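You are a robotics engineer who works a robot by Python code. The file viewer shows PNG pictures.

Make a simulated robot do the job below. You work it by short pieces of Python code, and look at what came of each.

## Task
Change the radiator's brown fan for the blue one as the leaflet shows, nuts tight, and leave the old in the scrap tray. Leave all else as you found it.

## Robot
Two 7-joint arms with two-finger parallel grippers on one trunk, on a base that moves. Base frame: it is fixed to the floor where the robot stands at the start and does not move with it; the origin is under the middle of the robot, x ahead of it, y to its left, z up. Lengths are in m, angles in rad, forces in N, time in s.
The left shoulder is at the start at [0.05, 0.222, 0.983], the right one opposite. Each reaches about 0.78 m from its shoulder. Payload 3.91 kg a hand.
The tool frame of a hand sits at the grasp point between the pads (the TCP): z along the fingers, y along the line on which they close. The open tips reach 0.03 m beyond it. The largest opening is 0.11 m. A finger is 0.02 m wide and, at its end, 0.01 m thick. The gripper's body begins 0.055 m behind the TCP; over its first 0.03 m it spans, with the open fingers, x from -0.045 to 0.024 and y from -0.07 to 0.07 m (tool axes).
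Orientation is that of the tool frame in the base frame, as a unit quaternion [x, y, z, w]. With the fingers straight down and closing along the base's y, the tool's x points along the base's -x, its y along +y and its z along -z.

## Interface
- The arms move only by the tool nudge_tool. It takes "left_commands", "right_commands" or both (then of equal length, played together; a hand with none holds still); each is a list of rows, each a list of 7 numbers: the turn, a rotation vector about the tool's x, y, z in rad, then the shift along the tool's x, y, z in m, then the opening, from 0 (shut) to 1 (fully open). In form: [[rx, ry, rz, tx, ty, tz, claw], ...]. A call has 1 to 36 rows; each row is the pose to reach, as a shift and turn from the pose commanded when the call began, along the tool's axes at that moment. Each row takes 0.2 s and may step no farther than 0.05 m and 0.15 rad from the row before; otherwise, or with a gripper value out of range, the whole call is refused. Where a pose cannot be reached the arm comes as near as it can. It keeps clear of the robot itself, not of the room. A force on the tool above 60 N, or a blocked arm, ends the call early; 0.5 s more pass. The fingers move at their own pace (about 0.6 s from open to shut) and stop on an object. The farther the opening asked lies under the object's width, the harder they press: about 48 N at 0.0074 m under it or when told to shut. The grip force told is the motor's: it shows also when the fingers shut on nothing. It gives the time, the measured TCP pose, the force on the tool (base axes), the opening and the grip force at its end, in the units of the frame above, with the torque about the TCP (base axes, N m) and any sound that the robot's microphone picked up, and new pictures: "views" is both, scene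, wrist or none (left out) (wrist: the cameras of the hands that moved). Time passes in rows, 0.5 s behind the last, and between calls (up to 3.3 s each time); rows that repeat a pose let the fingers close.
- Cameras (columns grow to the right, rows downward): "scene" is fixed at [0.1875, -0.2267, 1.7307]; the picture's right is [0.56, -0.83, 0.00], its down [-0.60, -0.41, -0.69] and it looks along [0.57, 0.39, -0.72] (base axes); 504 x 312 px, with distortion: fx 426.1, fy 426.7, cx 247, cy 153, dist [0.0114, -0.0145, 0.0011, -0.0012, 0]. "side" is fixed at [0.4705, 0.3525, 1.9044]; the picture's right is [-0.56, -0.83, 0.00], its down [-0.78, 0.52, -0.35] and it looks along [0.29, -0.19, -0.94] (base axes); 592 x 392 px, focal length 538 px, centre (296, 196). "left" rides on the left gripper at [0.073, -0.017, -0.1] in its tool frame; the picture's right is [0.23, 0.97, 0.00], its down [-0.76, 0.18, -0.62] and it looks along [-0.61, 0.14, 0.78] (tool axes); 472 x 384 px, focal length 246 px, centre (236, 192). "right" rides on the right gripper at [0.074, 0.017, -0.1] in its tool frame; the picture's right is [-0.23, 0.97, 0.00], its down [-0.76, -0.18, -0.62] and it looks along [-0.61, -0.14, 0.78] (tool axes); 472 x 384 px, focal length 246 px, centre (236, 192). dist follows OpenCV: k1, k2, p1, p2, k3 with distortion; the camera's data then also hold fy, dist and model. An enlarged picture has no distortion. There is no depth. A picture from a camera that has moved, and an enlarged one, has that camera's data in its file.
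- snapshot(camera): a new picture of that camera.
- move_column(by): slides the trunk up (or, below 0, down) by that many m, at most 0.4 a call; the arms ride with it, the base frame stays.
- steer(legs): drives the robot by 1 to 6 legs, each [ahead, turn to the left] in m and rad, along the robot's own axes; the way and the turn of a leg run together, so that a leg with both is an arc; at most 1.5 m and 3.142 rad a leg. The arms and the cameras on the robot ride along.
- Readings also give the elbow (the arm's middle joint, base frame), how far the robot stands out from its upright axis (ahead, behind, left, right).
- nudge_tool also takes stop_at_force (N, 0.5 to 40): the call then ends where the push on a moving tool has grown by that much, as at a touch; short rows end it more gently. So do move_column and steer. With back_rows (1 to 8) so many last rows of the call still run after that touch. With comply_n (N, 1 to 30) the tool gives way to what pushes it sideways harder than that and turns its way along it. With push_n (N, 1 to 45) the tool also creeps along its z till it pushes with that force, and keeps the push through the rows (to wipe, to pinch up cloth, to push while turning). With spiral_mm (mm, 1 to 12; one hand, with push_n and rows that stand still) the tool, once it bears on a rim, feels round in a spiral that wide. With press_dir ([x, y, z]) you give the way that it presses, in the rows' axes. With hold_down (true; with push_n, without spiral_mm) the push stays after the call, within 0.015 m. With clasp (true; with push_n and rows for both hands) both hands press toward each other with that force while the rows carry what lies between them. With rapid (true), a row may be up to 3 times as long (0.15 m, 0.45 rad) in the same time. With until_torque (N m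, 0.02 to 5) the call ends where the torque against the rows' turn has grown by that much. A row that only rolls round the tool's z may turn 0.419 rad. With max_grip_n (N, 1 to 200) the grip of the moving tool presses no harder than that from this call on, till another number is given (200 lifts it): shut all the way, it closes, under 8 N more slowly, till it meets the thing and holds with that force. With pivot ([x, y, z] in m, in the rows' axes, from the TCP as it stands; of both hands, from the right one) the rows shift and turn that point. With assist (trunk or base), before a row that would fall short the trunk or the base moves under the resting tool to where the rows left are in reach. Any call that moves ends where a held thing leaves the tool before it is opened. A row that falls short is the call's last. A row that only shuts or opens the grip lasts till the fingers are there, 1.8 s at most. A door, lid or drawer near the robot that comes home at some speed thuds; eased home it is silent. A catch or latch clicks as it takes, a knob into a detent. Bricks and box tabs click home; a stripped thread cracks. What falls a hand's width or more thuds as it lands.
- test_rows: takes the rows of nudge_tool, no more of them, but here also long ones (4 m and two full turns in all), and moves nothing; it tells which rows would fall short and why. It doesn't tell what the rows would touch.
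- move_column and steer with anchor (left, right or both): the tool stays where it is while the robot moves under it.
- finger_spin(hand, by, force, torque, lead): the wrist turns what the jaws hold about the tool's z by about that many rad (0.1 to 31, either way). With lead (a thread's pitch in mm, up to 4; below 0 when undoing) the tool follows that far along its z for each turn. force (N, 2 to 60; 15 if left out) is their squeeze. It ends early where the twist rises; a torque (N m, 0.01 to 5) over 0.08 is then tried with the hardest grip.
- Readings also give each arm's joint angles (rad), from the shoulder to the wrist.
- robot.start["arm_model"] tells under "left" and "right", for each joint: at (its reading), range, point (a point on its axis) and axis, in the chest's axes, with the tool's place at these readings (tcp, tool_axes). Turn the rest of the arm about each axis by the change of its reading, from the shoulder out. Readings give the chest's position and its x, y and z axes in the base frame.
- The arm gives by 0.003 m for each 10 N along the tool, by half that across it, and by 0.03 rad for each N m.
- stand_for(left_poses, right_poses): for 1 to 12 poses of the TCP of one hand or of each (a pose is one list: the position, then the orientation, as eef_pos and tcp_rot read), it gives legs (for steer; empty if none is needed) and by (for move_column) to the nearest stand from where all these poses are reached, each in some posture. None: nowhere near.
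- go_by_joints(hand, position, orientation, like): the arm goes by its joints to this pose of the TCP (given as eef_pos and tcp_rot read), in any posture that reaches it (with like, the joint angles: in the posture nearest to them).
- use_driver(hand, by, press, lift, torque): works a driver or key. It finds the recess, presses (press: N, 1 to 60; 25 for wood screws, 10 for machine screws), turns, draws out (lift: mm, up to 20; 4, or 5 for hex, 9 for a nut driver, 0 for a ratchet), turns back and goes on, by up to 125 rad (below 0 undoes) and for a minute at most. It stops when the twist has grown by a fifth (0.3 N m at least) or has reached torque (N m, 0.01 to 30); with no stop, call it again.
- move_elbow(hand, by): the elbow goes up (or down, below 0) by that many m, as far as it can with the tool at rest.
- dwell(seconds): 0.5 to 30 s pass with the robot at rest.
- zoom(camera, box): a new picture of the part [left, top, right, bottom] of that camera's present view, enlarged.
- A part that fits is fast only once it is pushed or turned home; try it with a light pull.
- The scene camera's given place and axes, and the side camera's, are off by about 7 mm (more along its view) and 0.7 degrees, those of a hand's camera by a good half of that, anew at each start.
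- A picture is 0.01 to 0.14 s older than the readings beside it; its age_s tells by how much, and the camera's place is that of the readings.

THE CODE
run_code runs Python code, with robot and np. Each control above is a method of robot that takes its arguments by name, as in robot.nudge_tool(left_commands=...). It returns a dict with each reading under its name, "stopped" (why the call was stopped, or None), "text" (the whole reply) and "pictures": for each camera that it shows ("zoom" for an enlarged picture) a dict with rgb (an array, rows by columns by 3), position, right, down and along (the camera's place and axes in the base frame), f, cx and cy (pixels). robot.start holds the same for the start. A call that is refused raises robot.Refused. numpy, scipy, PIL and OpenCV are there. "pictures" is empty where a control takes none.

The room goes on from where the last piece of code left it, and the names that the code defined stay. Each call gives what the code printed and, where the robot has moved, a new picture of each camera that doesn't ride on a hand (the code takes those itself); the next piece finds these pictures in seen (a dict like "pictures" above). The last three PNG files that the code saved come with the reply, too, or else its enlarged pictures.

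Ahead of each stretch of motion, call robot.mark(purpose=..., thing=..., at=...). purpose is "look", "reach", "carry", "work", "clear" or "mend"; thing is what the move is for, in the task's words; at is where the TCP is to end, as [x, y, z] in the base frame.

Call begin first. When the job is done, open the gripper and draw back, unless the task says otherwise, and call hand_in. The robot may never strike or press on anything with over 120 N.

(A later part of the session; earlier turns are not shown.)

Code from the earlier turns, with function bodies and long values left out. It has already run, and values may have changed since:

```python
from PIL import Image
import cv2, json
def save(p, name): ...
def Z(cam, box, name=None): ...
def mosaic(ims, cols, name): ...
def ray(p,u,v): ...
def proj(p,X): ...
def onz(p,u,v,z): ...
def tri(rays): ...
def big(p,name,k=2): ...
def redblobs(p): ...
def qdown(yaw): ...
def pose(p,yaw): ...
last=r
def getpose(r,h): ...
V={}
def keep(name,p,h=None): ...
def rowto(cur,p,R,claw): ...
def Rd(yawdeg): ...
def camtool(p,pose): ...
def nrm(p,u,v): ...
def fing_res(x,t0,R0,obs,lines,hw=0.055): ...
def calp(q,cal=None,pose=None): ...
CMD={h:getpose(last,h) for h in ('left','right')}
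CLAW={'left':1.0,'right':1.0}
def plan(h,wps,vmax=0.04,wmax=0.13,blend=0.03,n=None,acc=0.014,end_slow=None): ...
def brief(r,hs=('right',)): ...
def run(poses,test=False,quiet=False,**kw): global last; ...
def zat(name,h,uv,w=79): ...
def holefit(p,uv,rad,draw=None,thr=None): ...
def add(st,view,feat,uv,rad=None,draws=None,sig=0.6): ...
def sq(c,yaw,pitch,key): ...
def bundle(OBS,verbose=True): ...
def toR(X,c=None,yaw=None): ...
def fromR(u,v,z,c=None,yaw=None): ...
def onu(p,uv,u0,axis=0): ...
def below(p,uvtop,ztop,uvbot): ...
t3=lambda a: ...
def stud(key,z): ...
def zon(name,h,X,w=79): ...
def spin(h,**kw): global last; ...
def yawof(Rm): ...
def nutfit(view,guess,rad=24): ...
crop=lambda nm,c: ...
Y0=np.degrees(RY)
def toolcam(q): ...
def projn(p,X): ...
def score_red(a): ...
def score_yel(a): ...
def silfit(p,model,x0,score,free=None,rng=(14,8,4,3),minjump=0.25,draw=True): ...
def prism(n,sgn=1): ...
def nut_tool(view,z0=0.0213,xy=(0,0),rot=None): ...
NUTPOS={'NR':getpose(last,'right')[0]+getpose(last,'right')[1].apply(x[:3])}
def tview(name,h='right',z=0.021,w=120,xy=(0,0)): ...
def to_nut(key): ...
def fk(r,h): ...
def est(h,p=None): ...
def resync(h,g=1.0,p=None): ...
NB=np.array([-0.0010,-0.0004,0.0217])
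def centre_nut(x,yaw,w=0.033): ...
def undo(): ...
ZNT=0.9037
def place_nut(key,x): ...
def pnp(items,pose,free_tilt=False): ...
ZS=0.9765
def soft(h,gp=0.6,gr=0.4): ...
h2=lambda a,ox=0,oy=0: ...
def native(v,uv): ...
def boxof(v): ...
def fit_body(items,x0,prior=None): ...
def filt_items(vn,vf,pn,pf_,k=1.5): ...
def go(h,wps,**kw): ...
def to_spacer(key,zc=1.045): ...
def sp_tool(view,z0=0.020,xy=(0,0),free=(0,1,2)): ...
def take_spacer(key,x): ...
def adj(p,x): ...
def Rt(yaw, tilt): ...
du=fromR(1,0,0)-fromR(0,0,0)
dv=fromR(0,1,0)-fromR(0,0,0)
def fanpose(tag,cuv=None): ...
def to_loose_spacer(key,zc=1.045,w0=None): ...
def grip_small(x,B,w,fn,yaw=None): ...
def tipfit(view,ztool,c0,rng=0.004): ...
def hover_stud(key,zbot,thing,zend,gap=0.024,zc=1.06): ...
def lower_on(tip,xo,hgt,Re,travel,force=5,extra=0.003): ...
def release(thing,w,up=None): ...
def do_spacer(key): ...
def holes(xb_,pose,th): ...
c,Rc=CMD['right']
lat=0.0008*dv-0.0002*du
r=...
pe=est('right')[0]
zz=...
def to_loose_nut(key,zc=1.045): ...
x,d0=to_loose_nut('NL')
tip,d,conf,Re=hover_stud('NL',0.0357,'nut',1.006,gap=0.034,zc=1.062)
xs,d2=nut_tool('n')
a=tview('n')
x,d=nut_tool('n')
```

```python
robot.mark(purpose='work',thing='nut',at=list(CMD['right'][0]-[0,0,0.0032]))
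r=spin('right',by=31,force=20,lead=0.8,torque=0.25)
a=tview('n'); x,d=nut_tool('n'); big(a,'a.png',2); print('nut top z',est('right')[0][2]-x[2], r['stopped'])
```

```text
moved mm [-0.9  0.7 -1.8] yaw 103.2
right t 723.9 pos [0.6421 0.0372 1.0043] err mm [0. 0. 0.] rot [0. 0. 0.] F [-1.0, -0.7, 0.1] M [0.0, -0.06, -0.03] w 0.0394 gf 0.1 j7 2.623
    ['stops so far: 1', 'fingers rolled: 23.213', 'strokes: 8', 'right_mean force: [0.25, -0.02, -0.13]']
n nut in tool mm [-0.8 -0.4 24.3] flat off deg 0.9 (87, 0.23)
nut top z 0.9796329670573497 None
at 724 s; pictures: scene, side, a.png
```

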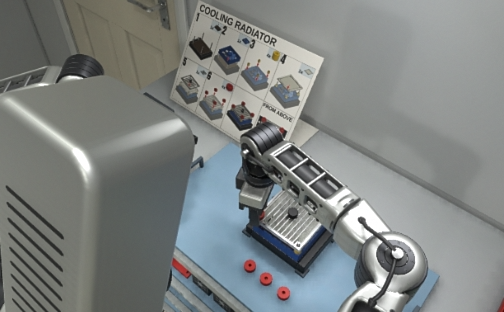

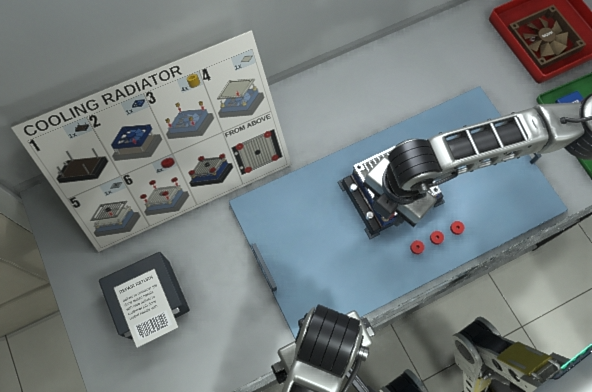

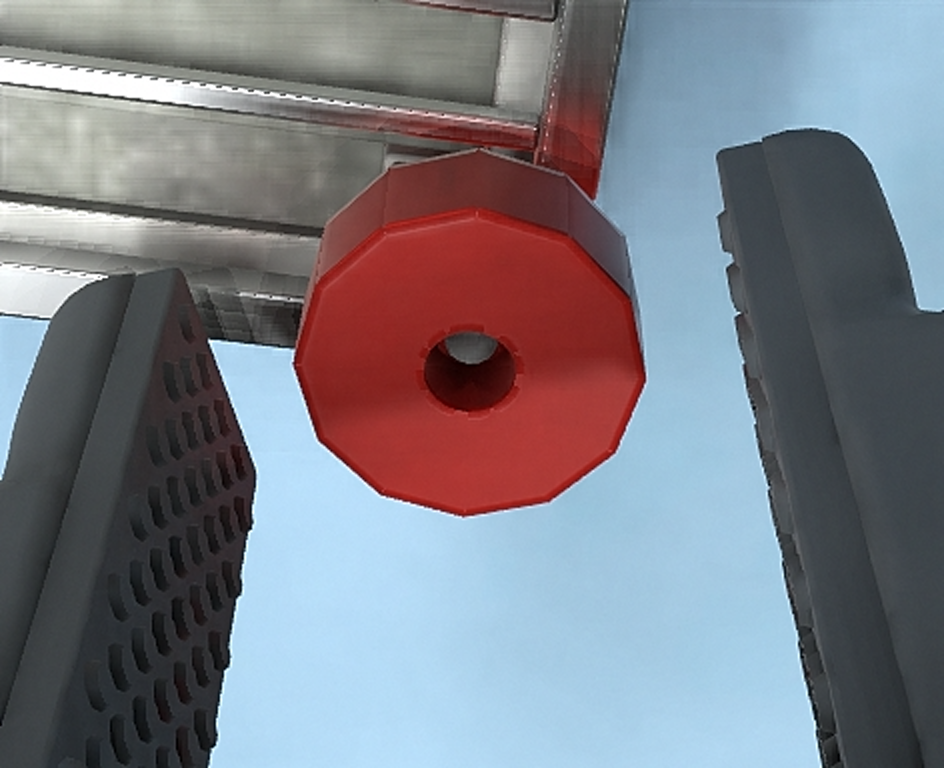

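```python
r=spin('right',by=10,force=20,lead=0.8,torque=0.25)
a=tview('n'); x,d=nut_tool('n'); big(a,'a.png',2); print('nut top z',est('right')[0][2]-x[2], r['stopped'])
print(r['text'])
```

```text
moved mm [ 0.1 -0.3 -0.2] yaw 163.7
right t 746.5 pos [0.6422 0.0369 1.0041] err mm [0. 0. 0.] rot [0. 0. 0.] F [-0.2, 1.0, -0.2] M [-0.01, 0.05, -0.04] w 0.0392 gf 0.1 j7 1.571
    ['stops so far: 1', 'fingers rolled: 2.583', 'strokes: 3', 'stopped: the twist at the wrist rose to the torque asked for', 'right_mean force: [0.21, -0.08, 0.22]']
n nut in tool mm [-0.9 -0.3 24.2] flat off deg -6.7 (90, 0.22)
nut top z 0.9802585694239743 the twist at the wrist rose to the torque asked for
t: 746.5
left_eef_pos: [0.4997, 0.2872, 1.1193]
left_tcp_rot: [0.058, 0.998, -0.002, 0.0]
left_force: [-0.1, -0.8, -0.1]
left_mean force: [-0.12, 0.15, 0.12]
left_moment: [0.01, 0.03, 0.04]
left_gripper_width: 0.1099
left_gripper_force: 0.0
left_joint angles: [2.15, 1.281, -1.618, 2.178, -1.127, 1.883, -2.293]
left_elbow: [0.3303, 0.5006, 1.211]
right_eef_pos: [0.6422, 0.0369, 1.0041]
right_tcp_rot: [0.99, -0.142, 0.004, -0.004]
right_force: [-0.2, 1.0, -0.2]
right_mean force: [0.21, -0.08, 0.22]
right_moment: [-0.01, 0.05, -0.04]
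right_gripper_width: 0.0392
right_gripper_force: 0.1
right_joint angles: [1.649, 0.11, -1.545, 1.393, -1.51, 1.609, 1.571]
right_elbow: [0.5415, -0.2354, 1.1781]
trunk travel left (down, up): [-0.398, 0.085]
robot x, y, heading: [0.1939, -0.0021, -0.005]
stands out: [0.54, 0.293, 0.564, 0.293]
chest position: [0.1932, 0.0001, 1.1556]
chest axes: [[1.0, 0.0, 0.0], [0.0, 1.0, 0.0], [0.0, 0.0, 1.0]]
stops so far: 1
fingers rolled: 2.583
strokes: 3
stopped: the twist at the wrist rose to the torque asked for
at 747 s; pictures: scene, side, a.png
```

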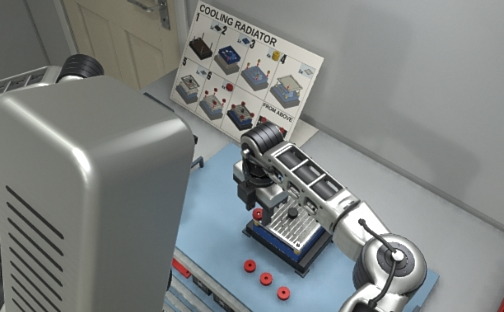

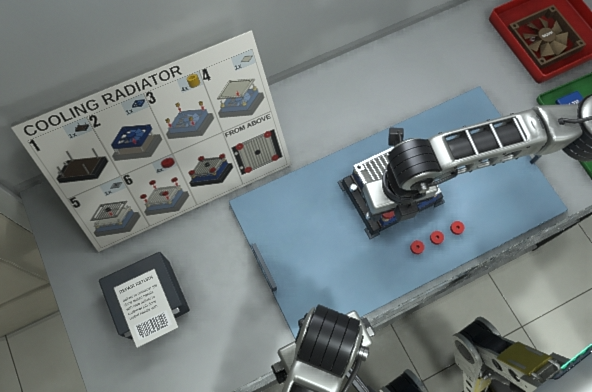

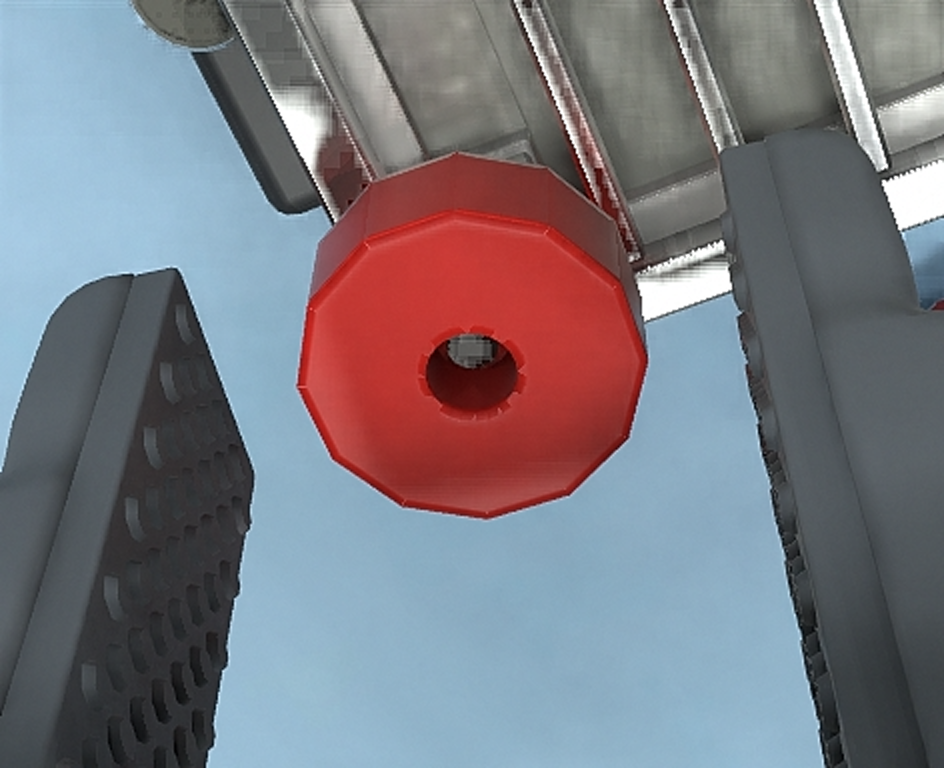

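```python
def yaw_unw():
    y=yawof(CMD['right'][1]); approx=Y0-np.degrees(last['right_joint angles'][6]+1.9)
    return y+360*round((approx-y)/360)
def to_loose_nut(key,zc=1.05):
    soft('right',0.5,0.5)
    c=CMD['right'][0]; t=np.r_[NUTPOS[key][:2],ZNT]-Rd(Y0).apply([0,0,NB[2]]); y=yaw_unw(); dy=Y0-y
    robot.mark(purpose='reach',thing='nut',at=list(t))
    a=np.array([c[0],c[1],zc]); b=np.array([t[0],t[1],1.035]); f0=min(abs(dy),20)*np.sign(dy)
    wps=[(a,Rd(y+f0),0.039),((a+b)/2+[0,0,0.005],Rd(y+f0+(dy-f0)*0.42),0.038),(b,Rd(y+f0+(dy-f0)*0.84),0.037),(t+[0,0,0.035],Rd(Y0),0.036),(t,Rd(Y0),0.036)]
    pr_=plan('right',wps,end_slow=0.008,blend=0.02,vmax=0.04,wmax=0.145,acc=0.016); print(y,len(pr_))
    parts=[pr_] if len(pr_)<=36 else [pr_[:len(pr_)-12],pr_[len(pr_)-12:]]
    for p_ in parts:
        tt=run({'right':p_},test=True); assert 'every row' in tt, tt
        run({'right':p_})
    tview('n'); return nut_tool('n')
def set_nut(key):
    x,d0=to_loose_nut(key); Image.fromarray(d0).save('b.png'); assert np.linalg.norm(x[:3]-NB)<0.005
    grip_small(x,NB-[0,0,0.0007],0.032,20); assert 0.023<last['right_gripper_width']<0.027
    tip,d,conf,Re=hover_stud(key,0.035,'nut',1.005,gap=0.034,zc=1.062)
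    tview('n'); xs,d2=nut_tool('n')
    mosaic([d0,d,d2],3,'b.png')
    assert conf>1.12 and np.linalg.norm(tip[:2]-xs[:2])<0.004
    short=lower_on(tip,xs,0.014,Re,0.0064,force=4,extra=0.003)
    a=tview('n'); x,d3=nut_tool('n'); zt=est('right')[0][2]-x[2]; print('nut top z',zt)
    mosaic([d0,d,d2,d3],2,'b.png'); return zt
zt=set_nut('FR')
```

```text
-196.36222481122033 28
Traceback (most recent call last):
  File "code86", line 27, in <module>
    zt=set_nut('FR')
  File "code86", line 18, in set_nut
    x,d0=to_loose_nut(key); Image.fromarray(d0).save('b.png'); assert np.linalg.norm(x[:3]-NB)<0.005
         ~~~~~~~~~~~~^^^^^
  File "code86", line 14, in to_loose_nut
    tt=run({'right':p_},test=True); assert 'every row' in tt, tt
                                           ^^^^^^^^^^^^^^^^^
AssertionError: right hand would fall short: row 24, 25, 26, 27, 28 (row 24: joint 3, 7 at its end (1 is at the shoulder); short by 0.006 m and 1.222 rad; another posture of the arm reaches the last pose; with assist the robot looks for a place from which the rows are in reach)
at 747 s; pictures: scene, side
```

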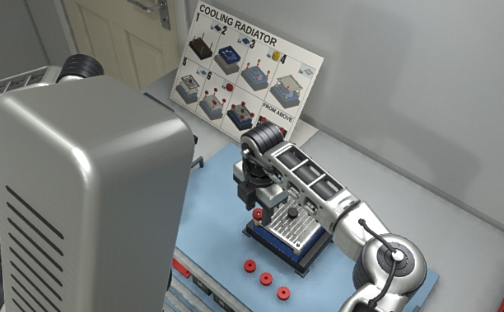

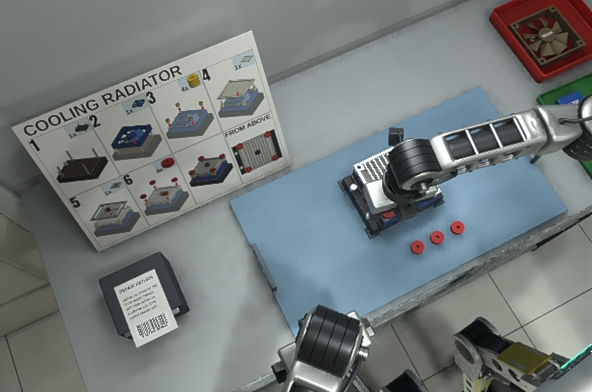

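```python
def run(poses,test=False,quiet=False,**kw):
    global last
    n=max(len(v) for v in poses.values()); args={}
    for h,v in poses.items():
        v=list(v)+[v[-1]]*(n-len(v)); rows=[]; prev=np.zeros(3)
        for q in v:
            row=np.array(rowto(CMD[h],*q)); rv=row[:3].copy(); m=np.linalg.norm(rv)
            if m>1e-6:
                alt=rv-2*np.pi*rv/m
                if np.linalg.norm(alt-prev)<np.linalg.norm(rv-prev): rv=alt
            prev=rv; row[:3]=rv; rows.append([float(x) for x in row])
        args[h+'_commands']=rows
    if test: return robot.test_rows(**args)['text']
    r=robot.nudge_tool(**args,views='none',**kw); last=r
    for h,v in poses.items():
        CLAW[h]=v[-1][2]
        if r['stopped'] or any(k in kw for k in('push_n','comply_n','spiral_mm')): CMD[h]=getpose(r,h)
        else: CMD[h]=(np.array(v[-1][0]),v[-1][1])
    if not quiet: brief(r,tuple(poses))
    return r
zt=set_nut('FR')
```

```text
-196.37994622187597 28
right t 752.6 pos [ 0.5615 -0.0352  0.9247] err mm [-0.2  0.7 -0.7] rot [-0.    -0.002 -0.007] F [-0.3, 1.0, -0.5] M [0.0, -0.01, 0.0] w 0.0366 gf 0.0 j7 -1.513
    ["right joints allow a turn about the tool's z of: [4.538, -1.396]", 'stops so far: 1']
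n nut in tool mm [-1.7 -1.7 21.3] flat off deg 1.7 (96, 0.22)
right t 753.6 pos [ 0.5613 -0.0377  0.9239] err mm [-0.5 -1.1 -0.9] rot [-0.    -0.002 -0.007] F [0.3, 0.0, -0.4] M [-0.02, -0.02, 0.03] w 0.0251 gf 18.8 j7 -1.517
    ["right joints allow a turn about the tool's z of: [4.538, -1.396]", 'stops so far: 1']
right t 756.5 pos [ 0.7341 -0.0824  1.0468] err mm [-0.8 -1.4  1.3] rot [-0.    -0.004 -0.007] F [0.7, 0.0, -1.2] M [0.01, 0.0, -0.01] w 0.0251 gf 18.2 j7 -2.152
    ["right joints allow a turn about the tool's z of: [5.061, -0.698]", 'stops so far: 1']
tip in tool mm [-0.7  1.7 69.6] score 11.63 10.83
n nut in tool mm [-1.2 -0.3 20.8] flat off deg 1.2 (97, 0.16)
Traceback (most recent call last):
  File "code87", line 22, in <module>
    zt=set_nut('FR')
  File "code86", line 23, in set_nut
    assert conf>1.12 and np.linalg.norm(tip[:2]-xs[:2])<0.004
           ^^^^^^^^^^^^^^^^^^^^^^^^^^^^^^^^^^^^^^^^^^^^^^^^^^
AssertionError
at 757 s; pictures: scene, side, b.png
```

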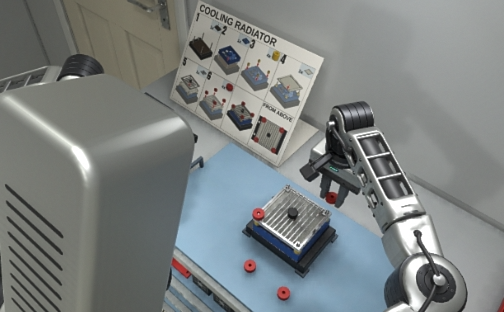

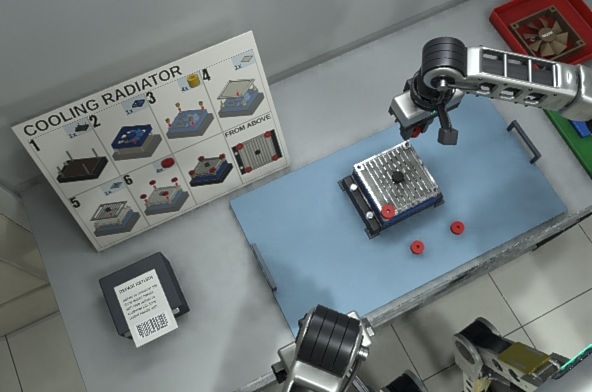

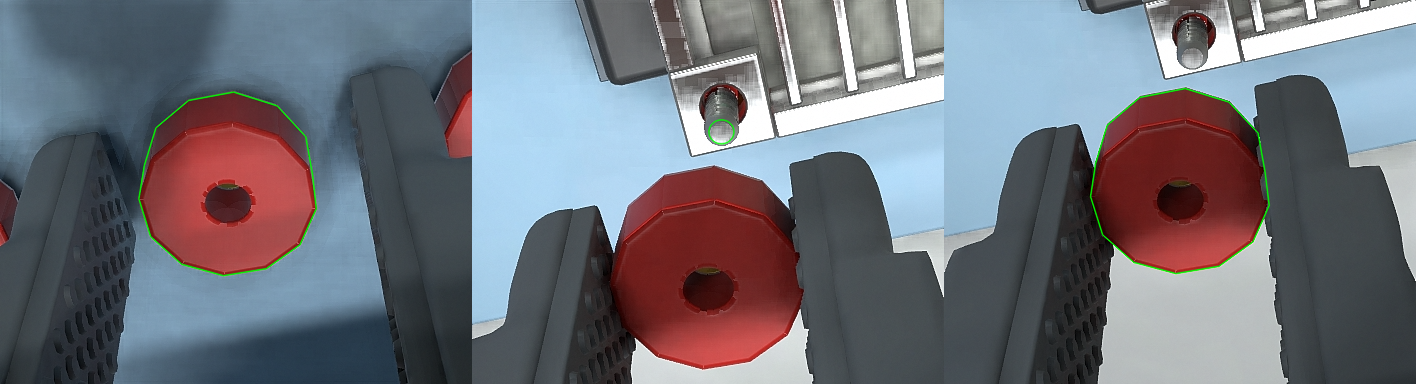

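```python
pe,Re=est('right'); pe=0.5*(pe+CMD['right'][0]); Xs=Re.inv().apply(stud('FR',ZS)-pe)
tview('h',z=Xs[2],w=79); tip,d,conf=tipfit('h',Xs[2],Xs[:2]); xs,_=nut_tool('n')
mosaic([cv2.resize(i[120:264,160:312],None,fx=5,fy=5,interpolation=cv2.INTER_CUBIC) for i in (d,V['h']['rgb'])],2,'a.png')
```

```text
tip in tool mm [-0.8  1.7 69.6] score 12.79 10.06
n nut in tool mm [-1.2 -0.3 20.8] flat off deg 1.2 (97, 0.16)
at 757 s; pictures: a.png
```

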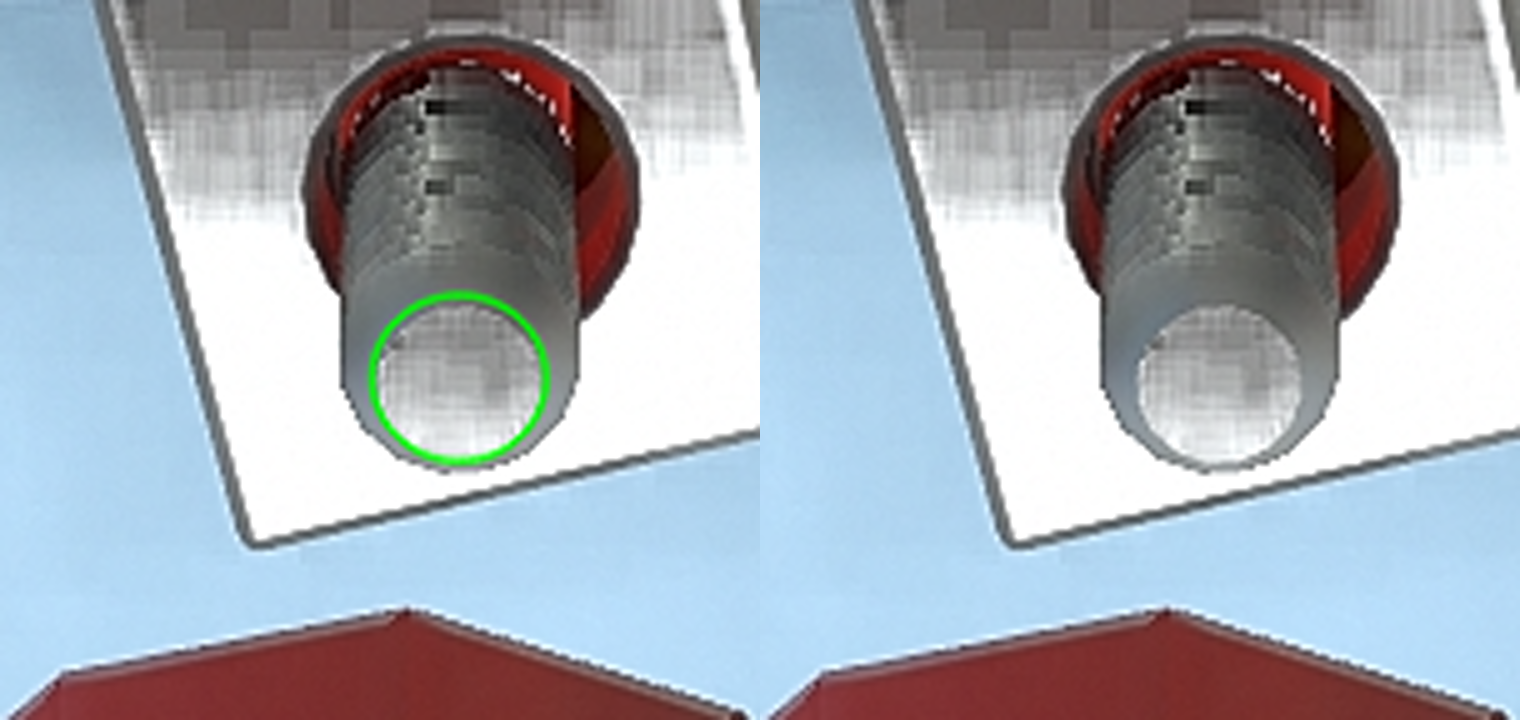

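```python
def tighten():
    robot.mark(purpose='work',thing='nut',at=list(CMD['right'][0]-[0,0,0.0032]))
    tot=0
    for i in range(3):
        r=spin('right',by=31 if i==0 else 12,force=20,lead=0.8,torque=0.25)
        if r['stopped']: break
    a=tview('n'); x,d=nut_tool('n'); print('nut top z',est('right')[0][2]-x[2],r['stopped']); big(a,'a.png',2); return r
short=lower_on(tip,xs,0.014,Re,0.0064,force=4,extra=0.003)
a=tview('n'); x,d3=nut_tool('n'); zt=est('right')[0][2]-x[2]; print('nut top z',zt)
assert abs(zt-0.984)<0.002
r=tighten()
```

```text
lateral mm [0.   2.08 0.  ] gap 34.9
right t 759.3 pos [ 0.7351 -0.0797  1.0045] err mm [0. 0. 0.] rot [0. 0. 0.] F [-0.2, 0.0, 0.6] M [0.03, -0.04, -0.01] w 0.0251 gf 18.0 j7 -2.142
    ["right joints allow a turn about the tool's z of: [5.061, -0.698]", 'stops so far: 1', "stopped in row 11 (right hand): the force on the tool changed by as much as was asked; the commanded pose now lies on the row's line, as far along as the tool got"]
short of seat mm 0.1
n nut in tool mm [-1.2 -0.4 20.9] flat off deg 1.8 (92, 0.22)
nut top z 0.9837665577958123
moved mm [ 0.1 -0.5 -3.9] yaw 83.0
right t 826.5 pos [ 0.7347 -0.0801  1.0008] err mm [0. 0. 0.] rot [0. 0. 0.] F [-0.3, -0.9, -0.5] M [0.02, 0.03, 0.02] w 0.039 gf 0.1 j7 2.557
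    ['stops so far: 1', 'fingers rolled: 23.562', 'strokes: 8', 'right_mean force: [0.12, 0.08, -0.01]']
moved mm [-0.5 -0.9 -0.6] yaw 160.3
right t 848.9 pos [ 0.7342 -0.081   1.0002] err mm [0. 0. 0.] rot [0. 0. 0.] F [-0.4, -0.7, 0.2] M [0.03, -0.03, 0.01] w 0.0395 gf 0.1 j7 1.211
    ['stops so far: 1', 'fingers rolled: 2.583', 'strokes: 3', 'stopped: the twist at the wrist rose to the torque asked for', 'right_mean force: [0.15, 0.03, -0.07]']
n nut in tool mm [-0.9 -0.4 20. ] flat off deg -9.7 (103, 0.17)
nut top z 0.9800757152297329 the twist at the wrist rose to the torque asked for
at 849 s; pictures: scene, side, a.png
```

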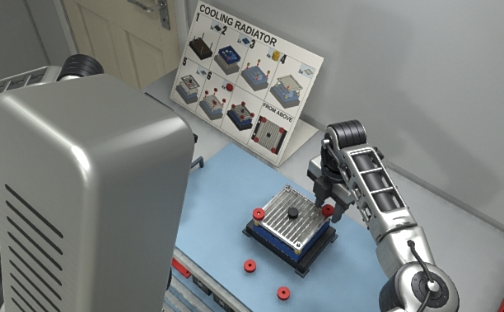

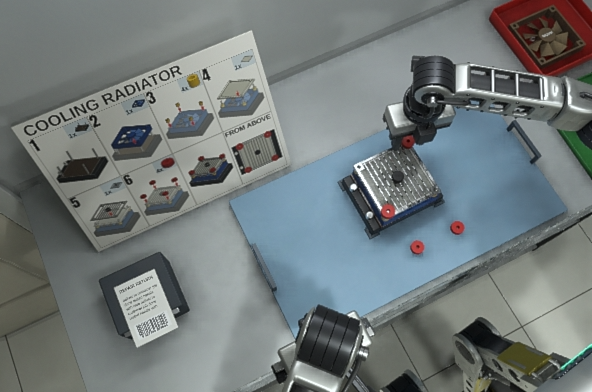

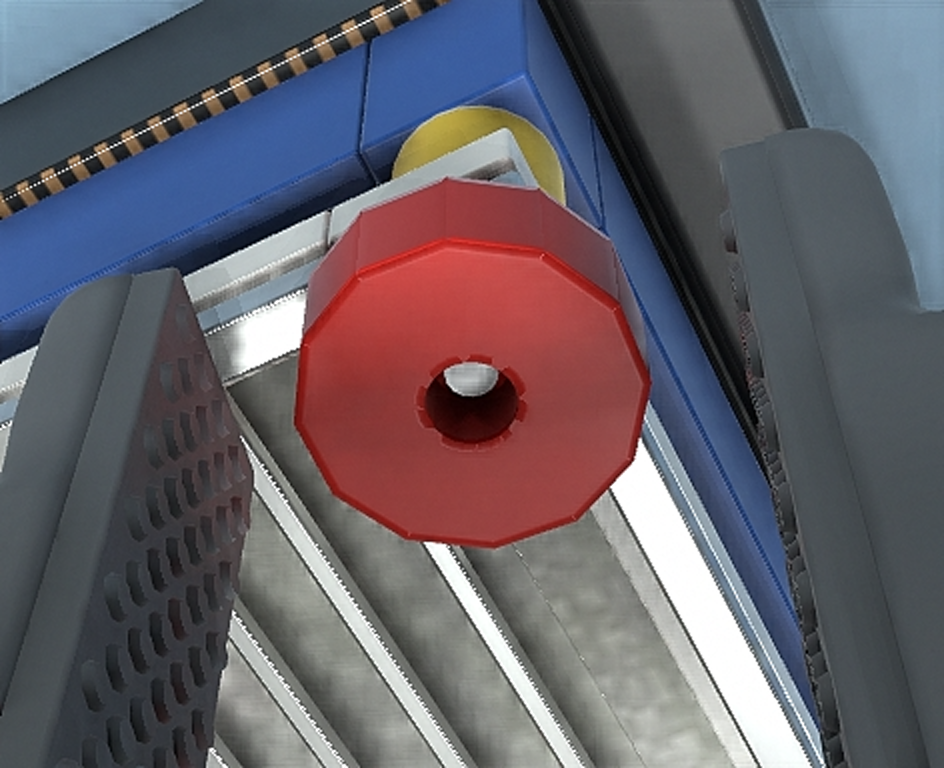

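```python
def hover_stud(key,zbot,thing,zend,gap=0.024,zc=1.06):
    c=CMD['right'][0]; t=stud(key,ZS+zbot+gap)
    robot.mark(purpose='carry',thing=thing,at=list(stud(key,zend)))
    go('right',[([c[0],c[1],zc-0.01],None,0.0),([t[0],t[1],max(zc,t[2]+0.015)],Rd(Y0),0.0),(t,Rd(Y0),0.0)],end_slow=0.007,acc=0.012)
    pe,Re=soft('right',0.5,0.3); pe=0.5*(pe+CMD['right'][0])
    Xs=Re.inv().apply(stud(key,ZS)-pe)
    tview('h',z=Xs[2],w=79)
    tip,d,conf=tipfit('h',Xs[2],Xs[:2]); return tip,d,conf,Re
zt=set_nut('FL')
assert abs(zt-0.984)<0.002
r=tighten()
```

```text
-199.6986089357138 28
right t 854.9 pos [0.5684 0.0079 0.9265] err mm [0.5 0.6 1.1] rot [-0.004  0.002  0.003] F [-0.2, 0.1, 0.2] M [0.0, -0.01, -0.02] w 0.0365 gf 0.1 j7 -1.503
    ["right joints allow a turn about the tool's z of: [4.538, -1.396]", 'stops so far: 1']
n nut in tool mm [-0.7 -1.1 22.1] flat off deg 1.4 (95, 0.15)
right t 856.0 pos [0.5678 0.0072 0.9238] err mm [ 0.2  0.4 -0.8] rot [-0.002  0.002  0.003] F [-0.2, 0.2, -0.5] M [0.0, 0.01, -0.03] w 0.0252 gf 17.4 j7 -1.499
    ["right joints allow a turn about the tool's z of: [4.538, -1.396]", 'stops so far: 1']
right t 859.0 pos [0.7481 0.0234 1.047 ] err mm [0.3 0.2 1.5] rot [-0.002  0.002  0.003] F [0.8, -0.7, -0.2] M [0.0, 0.03, -0.04] w 0.0252 gf 16.9 j7 -2.234
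    ["right joints allow a turn about the tool's z of: [5.236, -0.698]", 'stops so far: 1']
tip in tool mm [ 0.4  1.  70.2] score 11.09 9.95
n nut in tool mm [-1.8 -0.4 21.3] flat off deg 1.4 (91, 0.18)
Traceback (most recent call last):
  File "code90", line 10, in <module>
    zt=set_nut('FL')
  File "code86", line 23, in set_nut
    assert conf>1.12 and np.linalg.norm(tip[:2]-xs[:2])<0.004
           ^^^^^^^^^^^^^^^^^^^^^^^^^^^^^^^^^^^^^^^^^^^^^^^^^^
AssertionError
at 859 s; pictures: scene, side, b.png
```

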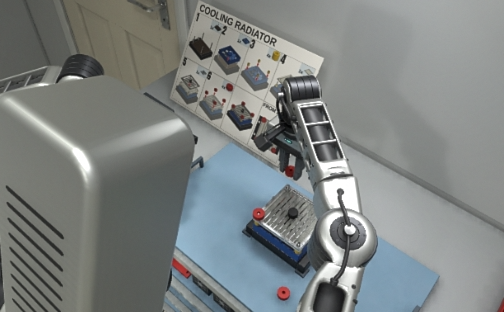

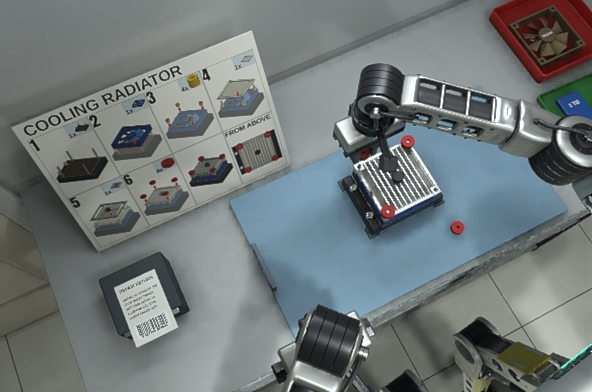

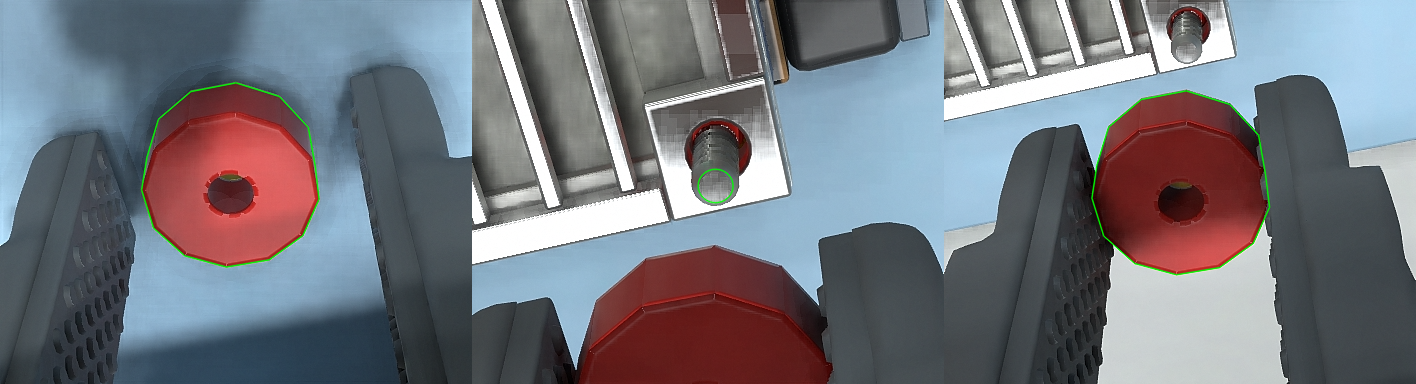

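```python
pe,Re=est('right'); pe=0.5*(pe+CMD['right'][0]); Xs=Re.inv().apply(stud('FL',ZS)-pe)
tip,d,conf=tipfit('h',Xs[2],Xs[:2]); xs,_=nut_tool('n')
short=lower_on(tip,xs,0.014,Re,0.0064,force=4,extra=0.003)
a=tview('n'); x,d3=nut_tool('n'); zt=est('right')[0][2]-x[2]; print('nut top z',zt)
assert abs(zt-0.984)<0.002
r=tighten()
```

```text
tip in tool mm [ 0.4  1.  70.2] score 11.09 9.95
n nut in tool mm [-1.8 -0.4 21.3] flat off deg 1.4 (91, 0.18)
lateral mm [-2.07  1.51  0.  ] gap 34.9
right t 861.3 pos [0.7466 0.025  1.0099] err mm [0. 0. 0.] rot [0. 0. 0.] F [0.4, -0.5, -1.6] M [-0.02, 0.02, 0.04] w 0.0252 gf 17.5 j7 -2.201
    ["right joints allow a turn about the tool's z of: [5.061, -0.698]", 'stops so far: 1', "stopped in row 9 (right hand): the force on the tool changed by as much as was asked; the commanded pose now lies on the row's line, as far along as the tool got"]
short of seat mm 5.4
n nut in tool mm [-2.  -0.4 21.6] flat off deg 1.5 (90, 0.26)
nut top z 0.9887817393426777
Traceback (most recent call last):
  File "code91", line 6, in <module>
    assert abs(zt-0.984)<0.002
           ^^^^^^^^^^^^^^^^^^^
AssertionError
at 861 s; pictures: scene, side, 543_zoom.png
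```

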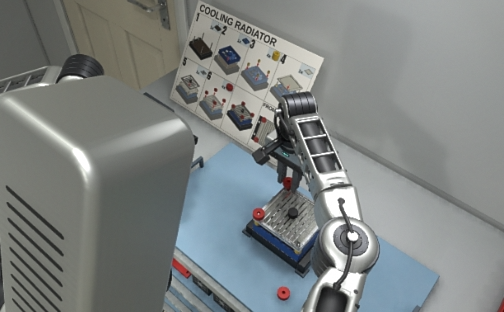

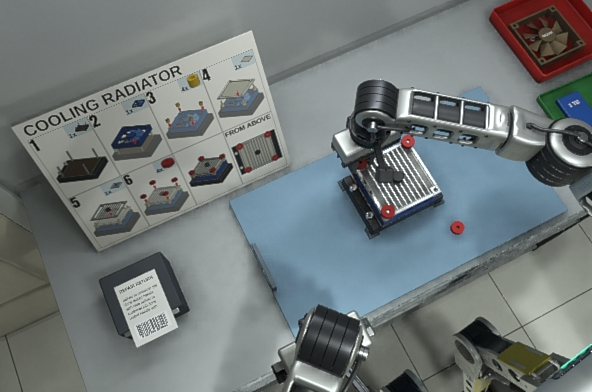

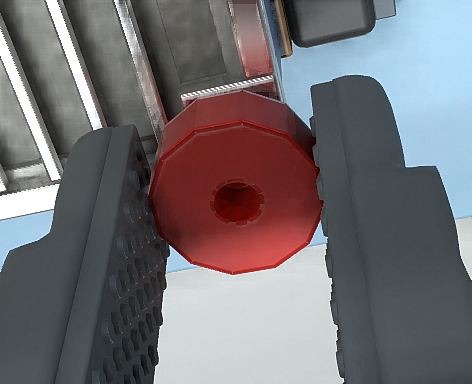

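```python
a=zat('h2','right',(240,128)); mosaic([cv2.resize(V[k]['rgb'],None,fx=2,fy=2,interpolation=cv2.INTER_CUBIC) for k in ('h','h2')],2,'a.png')
print(robot.dwell.__doc__ if False else '', est('right'), V['h']['pose'][0], CMD['right'][0])
```

```text
(array([0.7469, 0.0249, 1.0104]), Rotation.from_matrix(array([[-0.9928,  0.1199, -0.0022],
                            [ 0.1199,  0.9928, -0.0035],
                            [ 0.0017, -0.0037, -1.    ]]))) [0.7481 0.0234 1.047 ] [0.7459 0.0246 1.0104]
at 861 s; pictures: a.png
```

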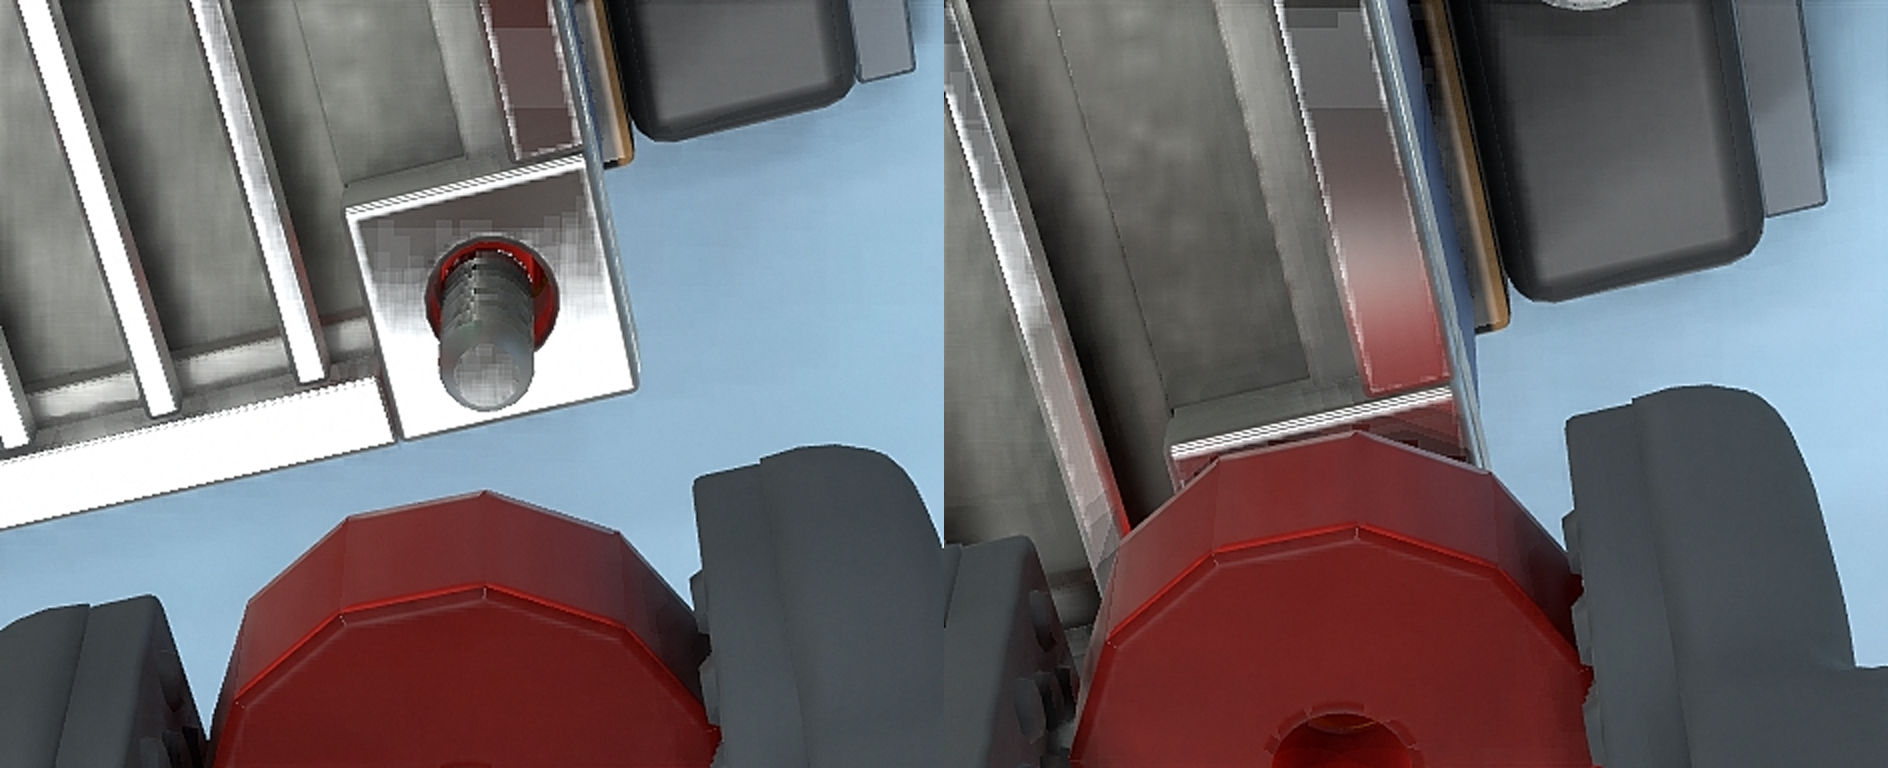

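```python
ph=pnp([('h',proj(toolcam(V['h']),tip),stud('FL',ZS))],(pe,Re))
p=calp(V['h'],pose=ph)
F_=[((345,210),(1168-944,452),0.9666),((583,158),(1450-944,388),0.9666),((633,163),(1508-944,328),0.921),((344,184),(1168-944,411),0.9618),((466,156),(1308-944,377),0.9618),((915,70),(1826-944,204),0.898)]
its=[('h2',np.array(b)/2,onz(p,a[0]/2,a[1]/2,z)) for a,b,z in F_]
p2=pnp(its,est('right'))
Xs=p2[1].inv().apply(stud('FL',ZS)-p2[0]); print('stud in tool',Xs*1000,'nut',x[:3]*1000, 'tcp',p2[0],ph[0])
uv,ax,d=nutfit('n',(238,203)); print(uv,onz(toolcam(V['n']),*uv,0.0213)*1000)
print('near top vertex',onz(toolcam(V['h2']),(1357-944)/2,527/2,0.0215)*1000,onz(toolcam(V['h']),485/2,589/2,0.0215)*1000,'near bottom vertex',onz(toolcam(V['h2']),(1355-944)/2,432/2,0.031)*1000,onz(toolcam(V['h']),485/2,490/2,0.031)*1000)
```

```text
pnp shift mm [ 0.06 -0.7   0.13] rot [-0. -0.  0.] res [-0.  0.]
pnp shift mm [-0.23 -0.81 -1.1 ] rot [ 0.0016  0.0001 -0.0014] res [-0.6 -2.6 -0.9  1.6 -0.2  0.1 -0.6 -0.4  2.   1.6  0.3 -0.3]
stud in tool [-1.2732 -0.6438 32.7638] nut [-2.0062 -0.3963 21.5861] tcp [0.7466 0.024  1.0093] [0.7481 0.0223 1.0468]
[237.0901 203.1431] [-1.8699 -0.3743 21.3   ]
near top vertex [10.5994  3.284  21.5   ] [10.4894  3.2769 21.5   ] near bottom vertex [10.7709  3.207  31.    ] [10.8347  3.3391 31.    ]
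at 861 s; pictures: none, as the robot has not moved
```

```python
c,Rc=CMD['right']; lat=Rc.apply([0.0006,-0.0002,0]); lat[2]=0
r=run({'right':[(c+lat-[0,0,d],Rc,0.0) for d in (0.0005,0.002,0.0035,0.005,0.0065,0.0075)]},stop_at_force=5)
pe=est('right')[0]
if r['stopped']: CMD['right']=(np.r_[(c+lat)[:2],pe[2]],Rc)
a=tview('n'); x,d3=nut_tool('n'); zt=pe[2]-x[2]; print('nut top z',zt); big(a,'a.png',2)
```

```text
right t 863.3 pos [0.7465 0.0237 1.0052] err mm [0. 0. 0.] rot [0. 0. 0.] F [0.9, 0.1, 0.3] M [-0.04, -0.05, -0.01] w 0.0252 gf 17.2 j7 -2.197
    ["right joints allow a turn about the tool's z of: [5.061, -0.698]", 'stops so far: 1', "stopped in row 6 (right hand): the force on the tool changed by as much as was asked; the commanded pose now lies on the row's line, as far along as the tool got"]
n nut in tool mm [-2.1 -0.4 21.5] flat off deg 1.9 (88, 0.23)
nut top z 0.9841678440951283
at 863 s; pictures: scene, side, a.png
```

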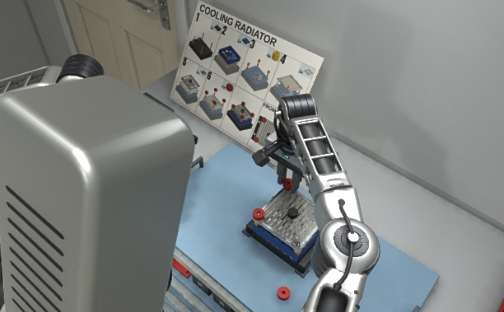

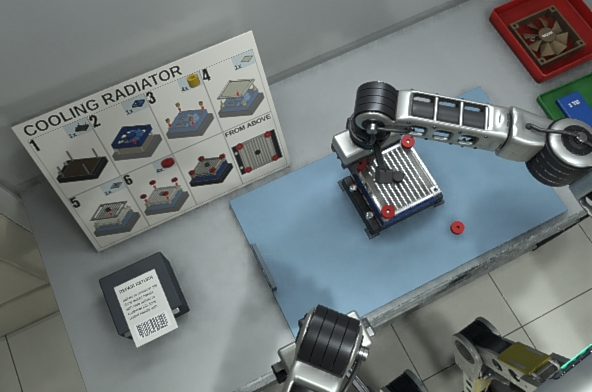

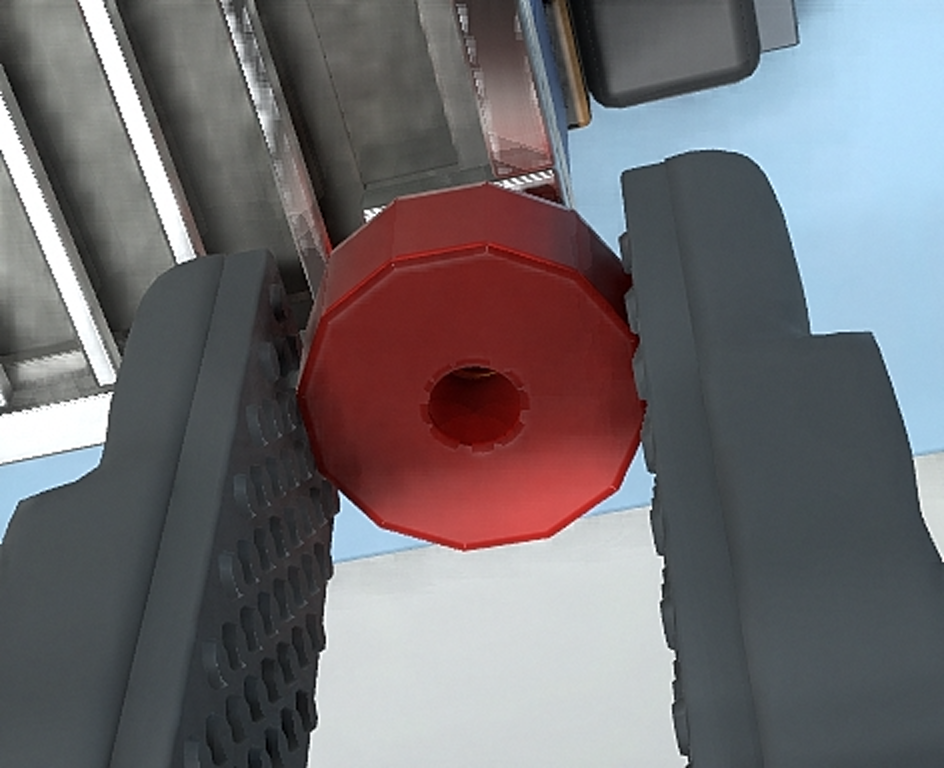

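```python
r=tighten()
```

```text
moved mm [ 1.2  0.4 -4.8] yaw 82.3
right t 921.7 pos [0.7465 0.0249 1.0009] err mm [0. 0. 0.] rot [0. 0. 0.] F [0.2, 0.4, 0.4] M [-0.01, -0.03, -0.01] w 0.039 gf 0.1 j7 2.532
    ['stops so far: 1', 'fingers rolled: 20.42', 'strokes: 7', 'right_mean force: [0.09, -0.15, 0.1]']
moved mm [ 1.  -1.2  2. ] yaw 164.9
right t 954.1 pos [0.7475 0.0237 1.0029] err mm [0. 0. 0.] rot [0. 0. 0.] F [-0.5, 0.3, 0.4] M [0.02, 0.04, 0.02] w 0.0397 gf 0.1 j7 1.087
    ['stops so far: 1', 'fingers rolled: 5.219', 'strokes: 4', 'stopped: the twist at the wrist rose to the torque asked for', 'right_mean force: [-0.11, 0.08, -0.21]']
n nut in tool mm [-1.6 -0.3 21.7] flat off deg -7.0 (92, 0.21)
nut top z 0.9807212041250526 the twist at the wrist rose to the torque asked for
at 954 s; pictures: scene, side, a.png
```

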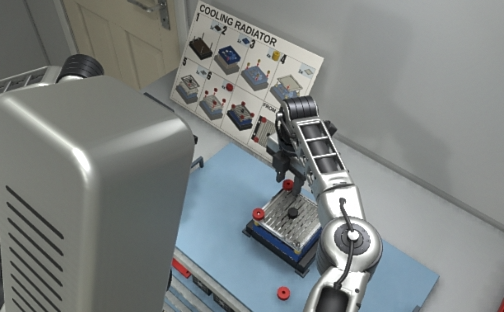

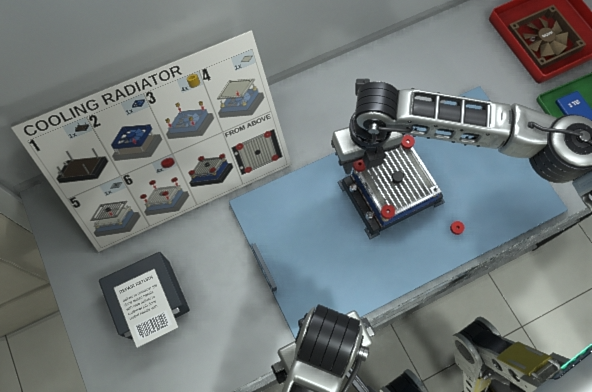

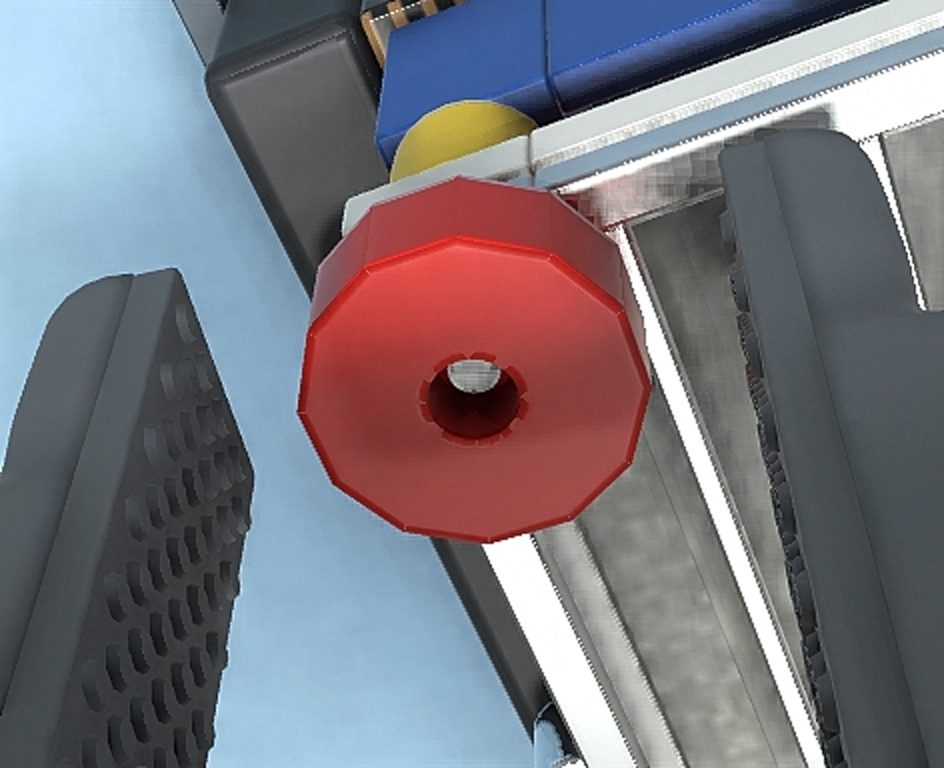

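```python
x,d0=to_loose_nut('NR'); assert np.linalg.norm(x[:3]-NB)<0.005
grip_small(x,NB-[0,0,0.0005],0.032,20); assert 0.023<last['right_gripper_width']<0.027
tip,d,conf,Re=hover_stud('NR',0.035,'nut',1.005,gap=0.034,zc=1.062)
tview('n'); xs,d2=nut_tool('n')
mosaic([d0,d,d2],3,'b.png')
```

```text
-195.007343126753 28
right t 960.0 pos [ 0.5559 -0.0828  0.9246] err mm [-0.6  0.5 -0.8] rot [ 0.004 -0.002 -0.001] F [-0.2, 0.5, 0.0] M [0.01, 0.04, -0.02] w 0.0362 gf 0.0 j7 -1.569
    ["right joints allow a turn about the tool's z of: [4.712, -1.396]", 'stops so far: 1']
n nut in tool mm [ 0.  -0.1 20.9] flat off deg -0.4 (102, 0.18)
right t 961.1 pos [ 0.5564 -0.0829  0.9261] err mm [ 1.  -0.6  1. ] rot [-0.002  0.006  0.001] F [-1.2, -0.1, 0.2] M [0.03, 0.04, 0.02] w 0.0251 gf 18.3 j7 -1.571
    ["right joints allow a turn about the tool's z of: [4.712, -1.396]", 'stops so far: 1']
right t 963.5 pos [ 0.6322 -0.069   1.0458] err mm [ 1.5 -0.8  0.3] rot [-0.002  0.006  0.001] F [-0.2, -1.0, 1.0] M [0.01, -0.01, 0.01] w 0.0251 gf 18.0 j7 -1.787
    ["right joints allow a turn about the tool's z of: [5.236, -1.222]", 'stops so far: 1']
tip in tool mm [ 1.1  1.4 69.1] score 14.94 10.64
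n nut in tool mm [-0.8 -0.3 21.7] flat off deg -0.2 (95, 0.24)
at 964 s; pictures: scene, side, b.png
```

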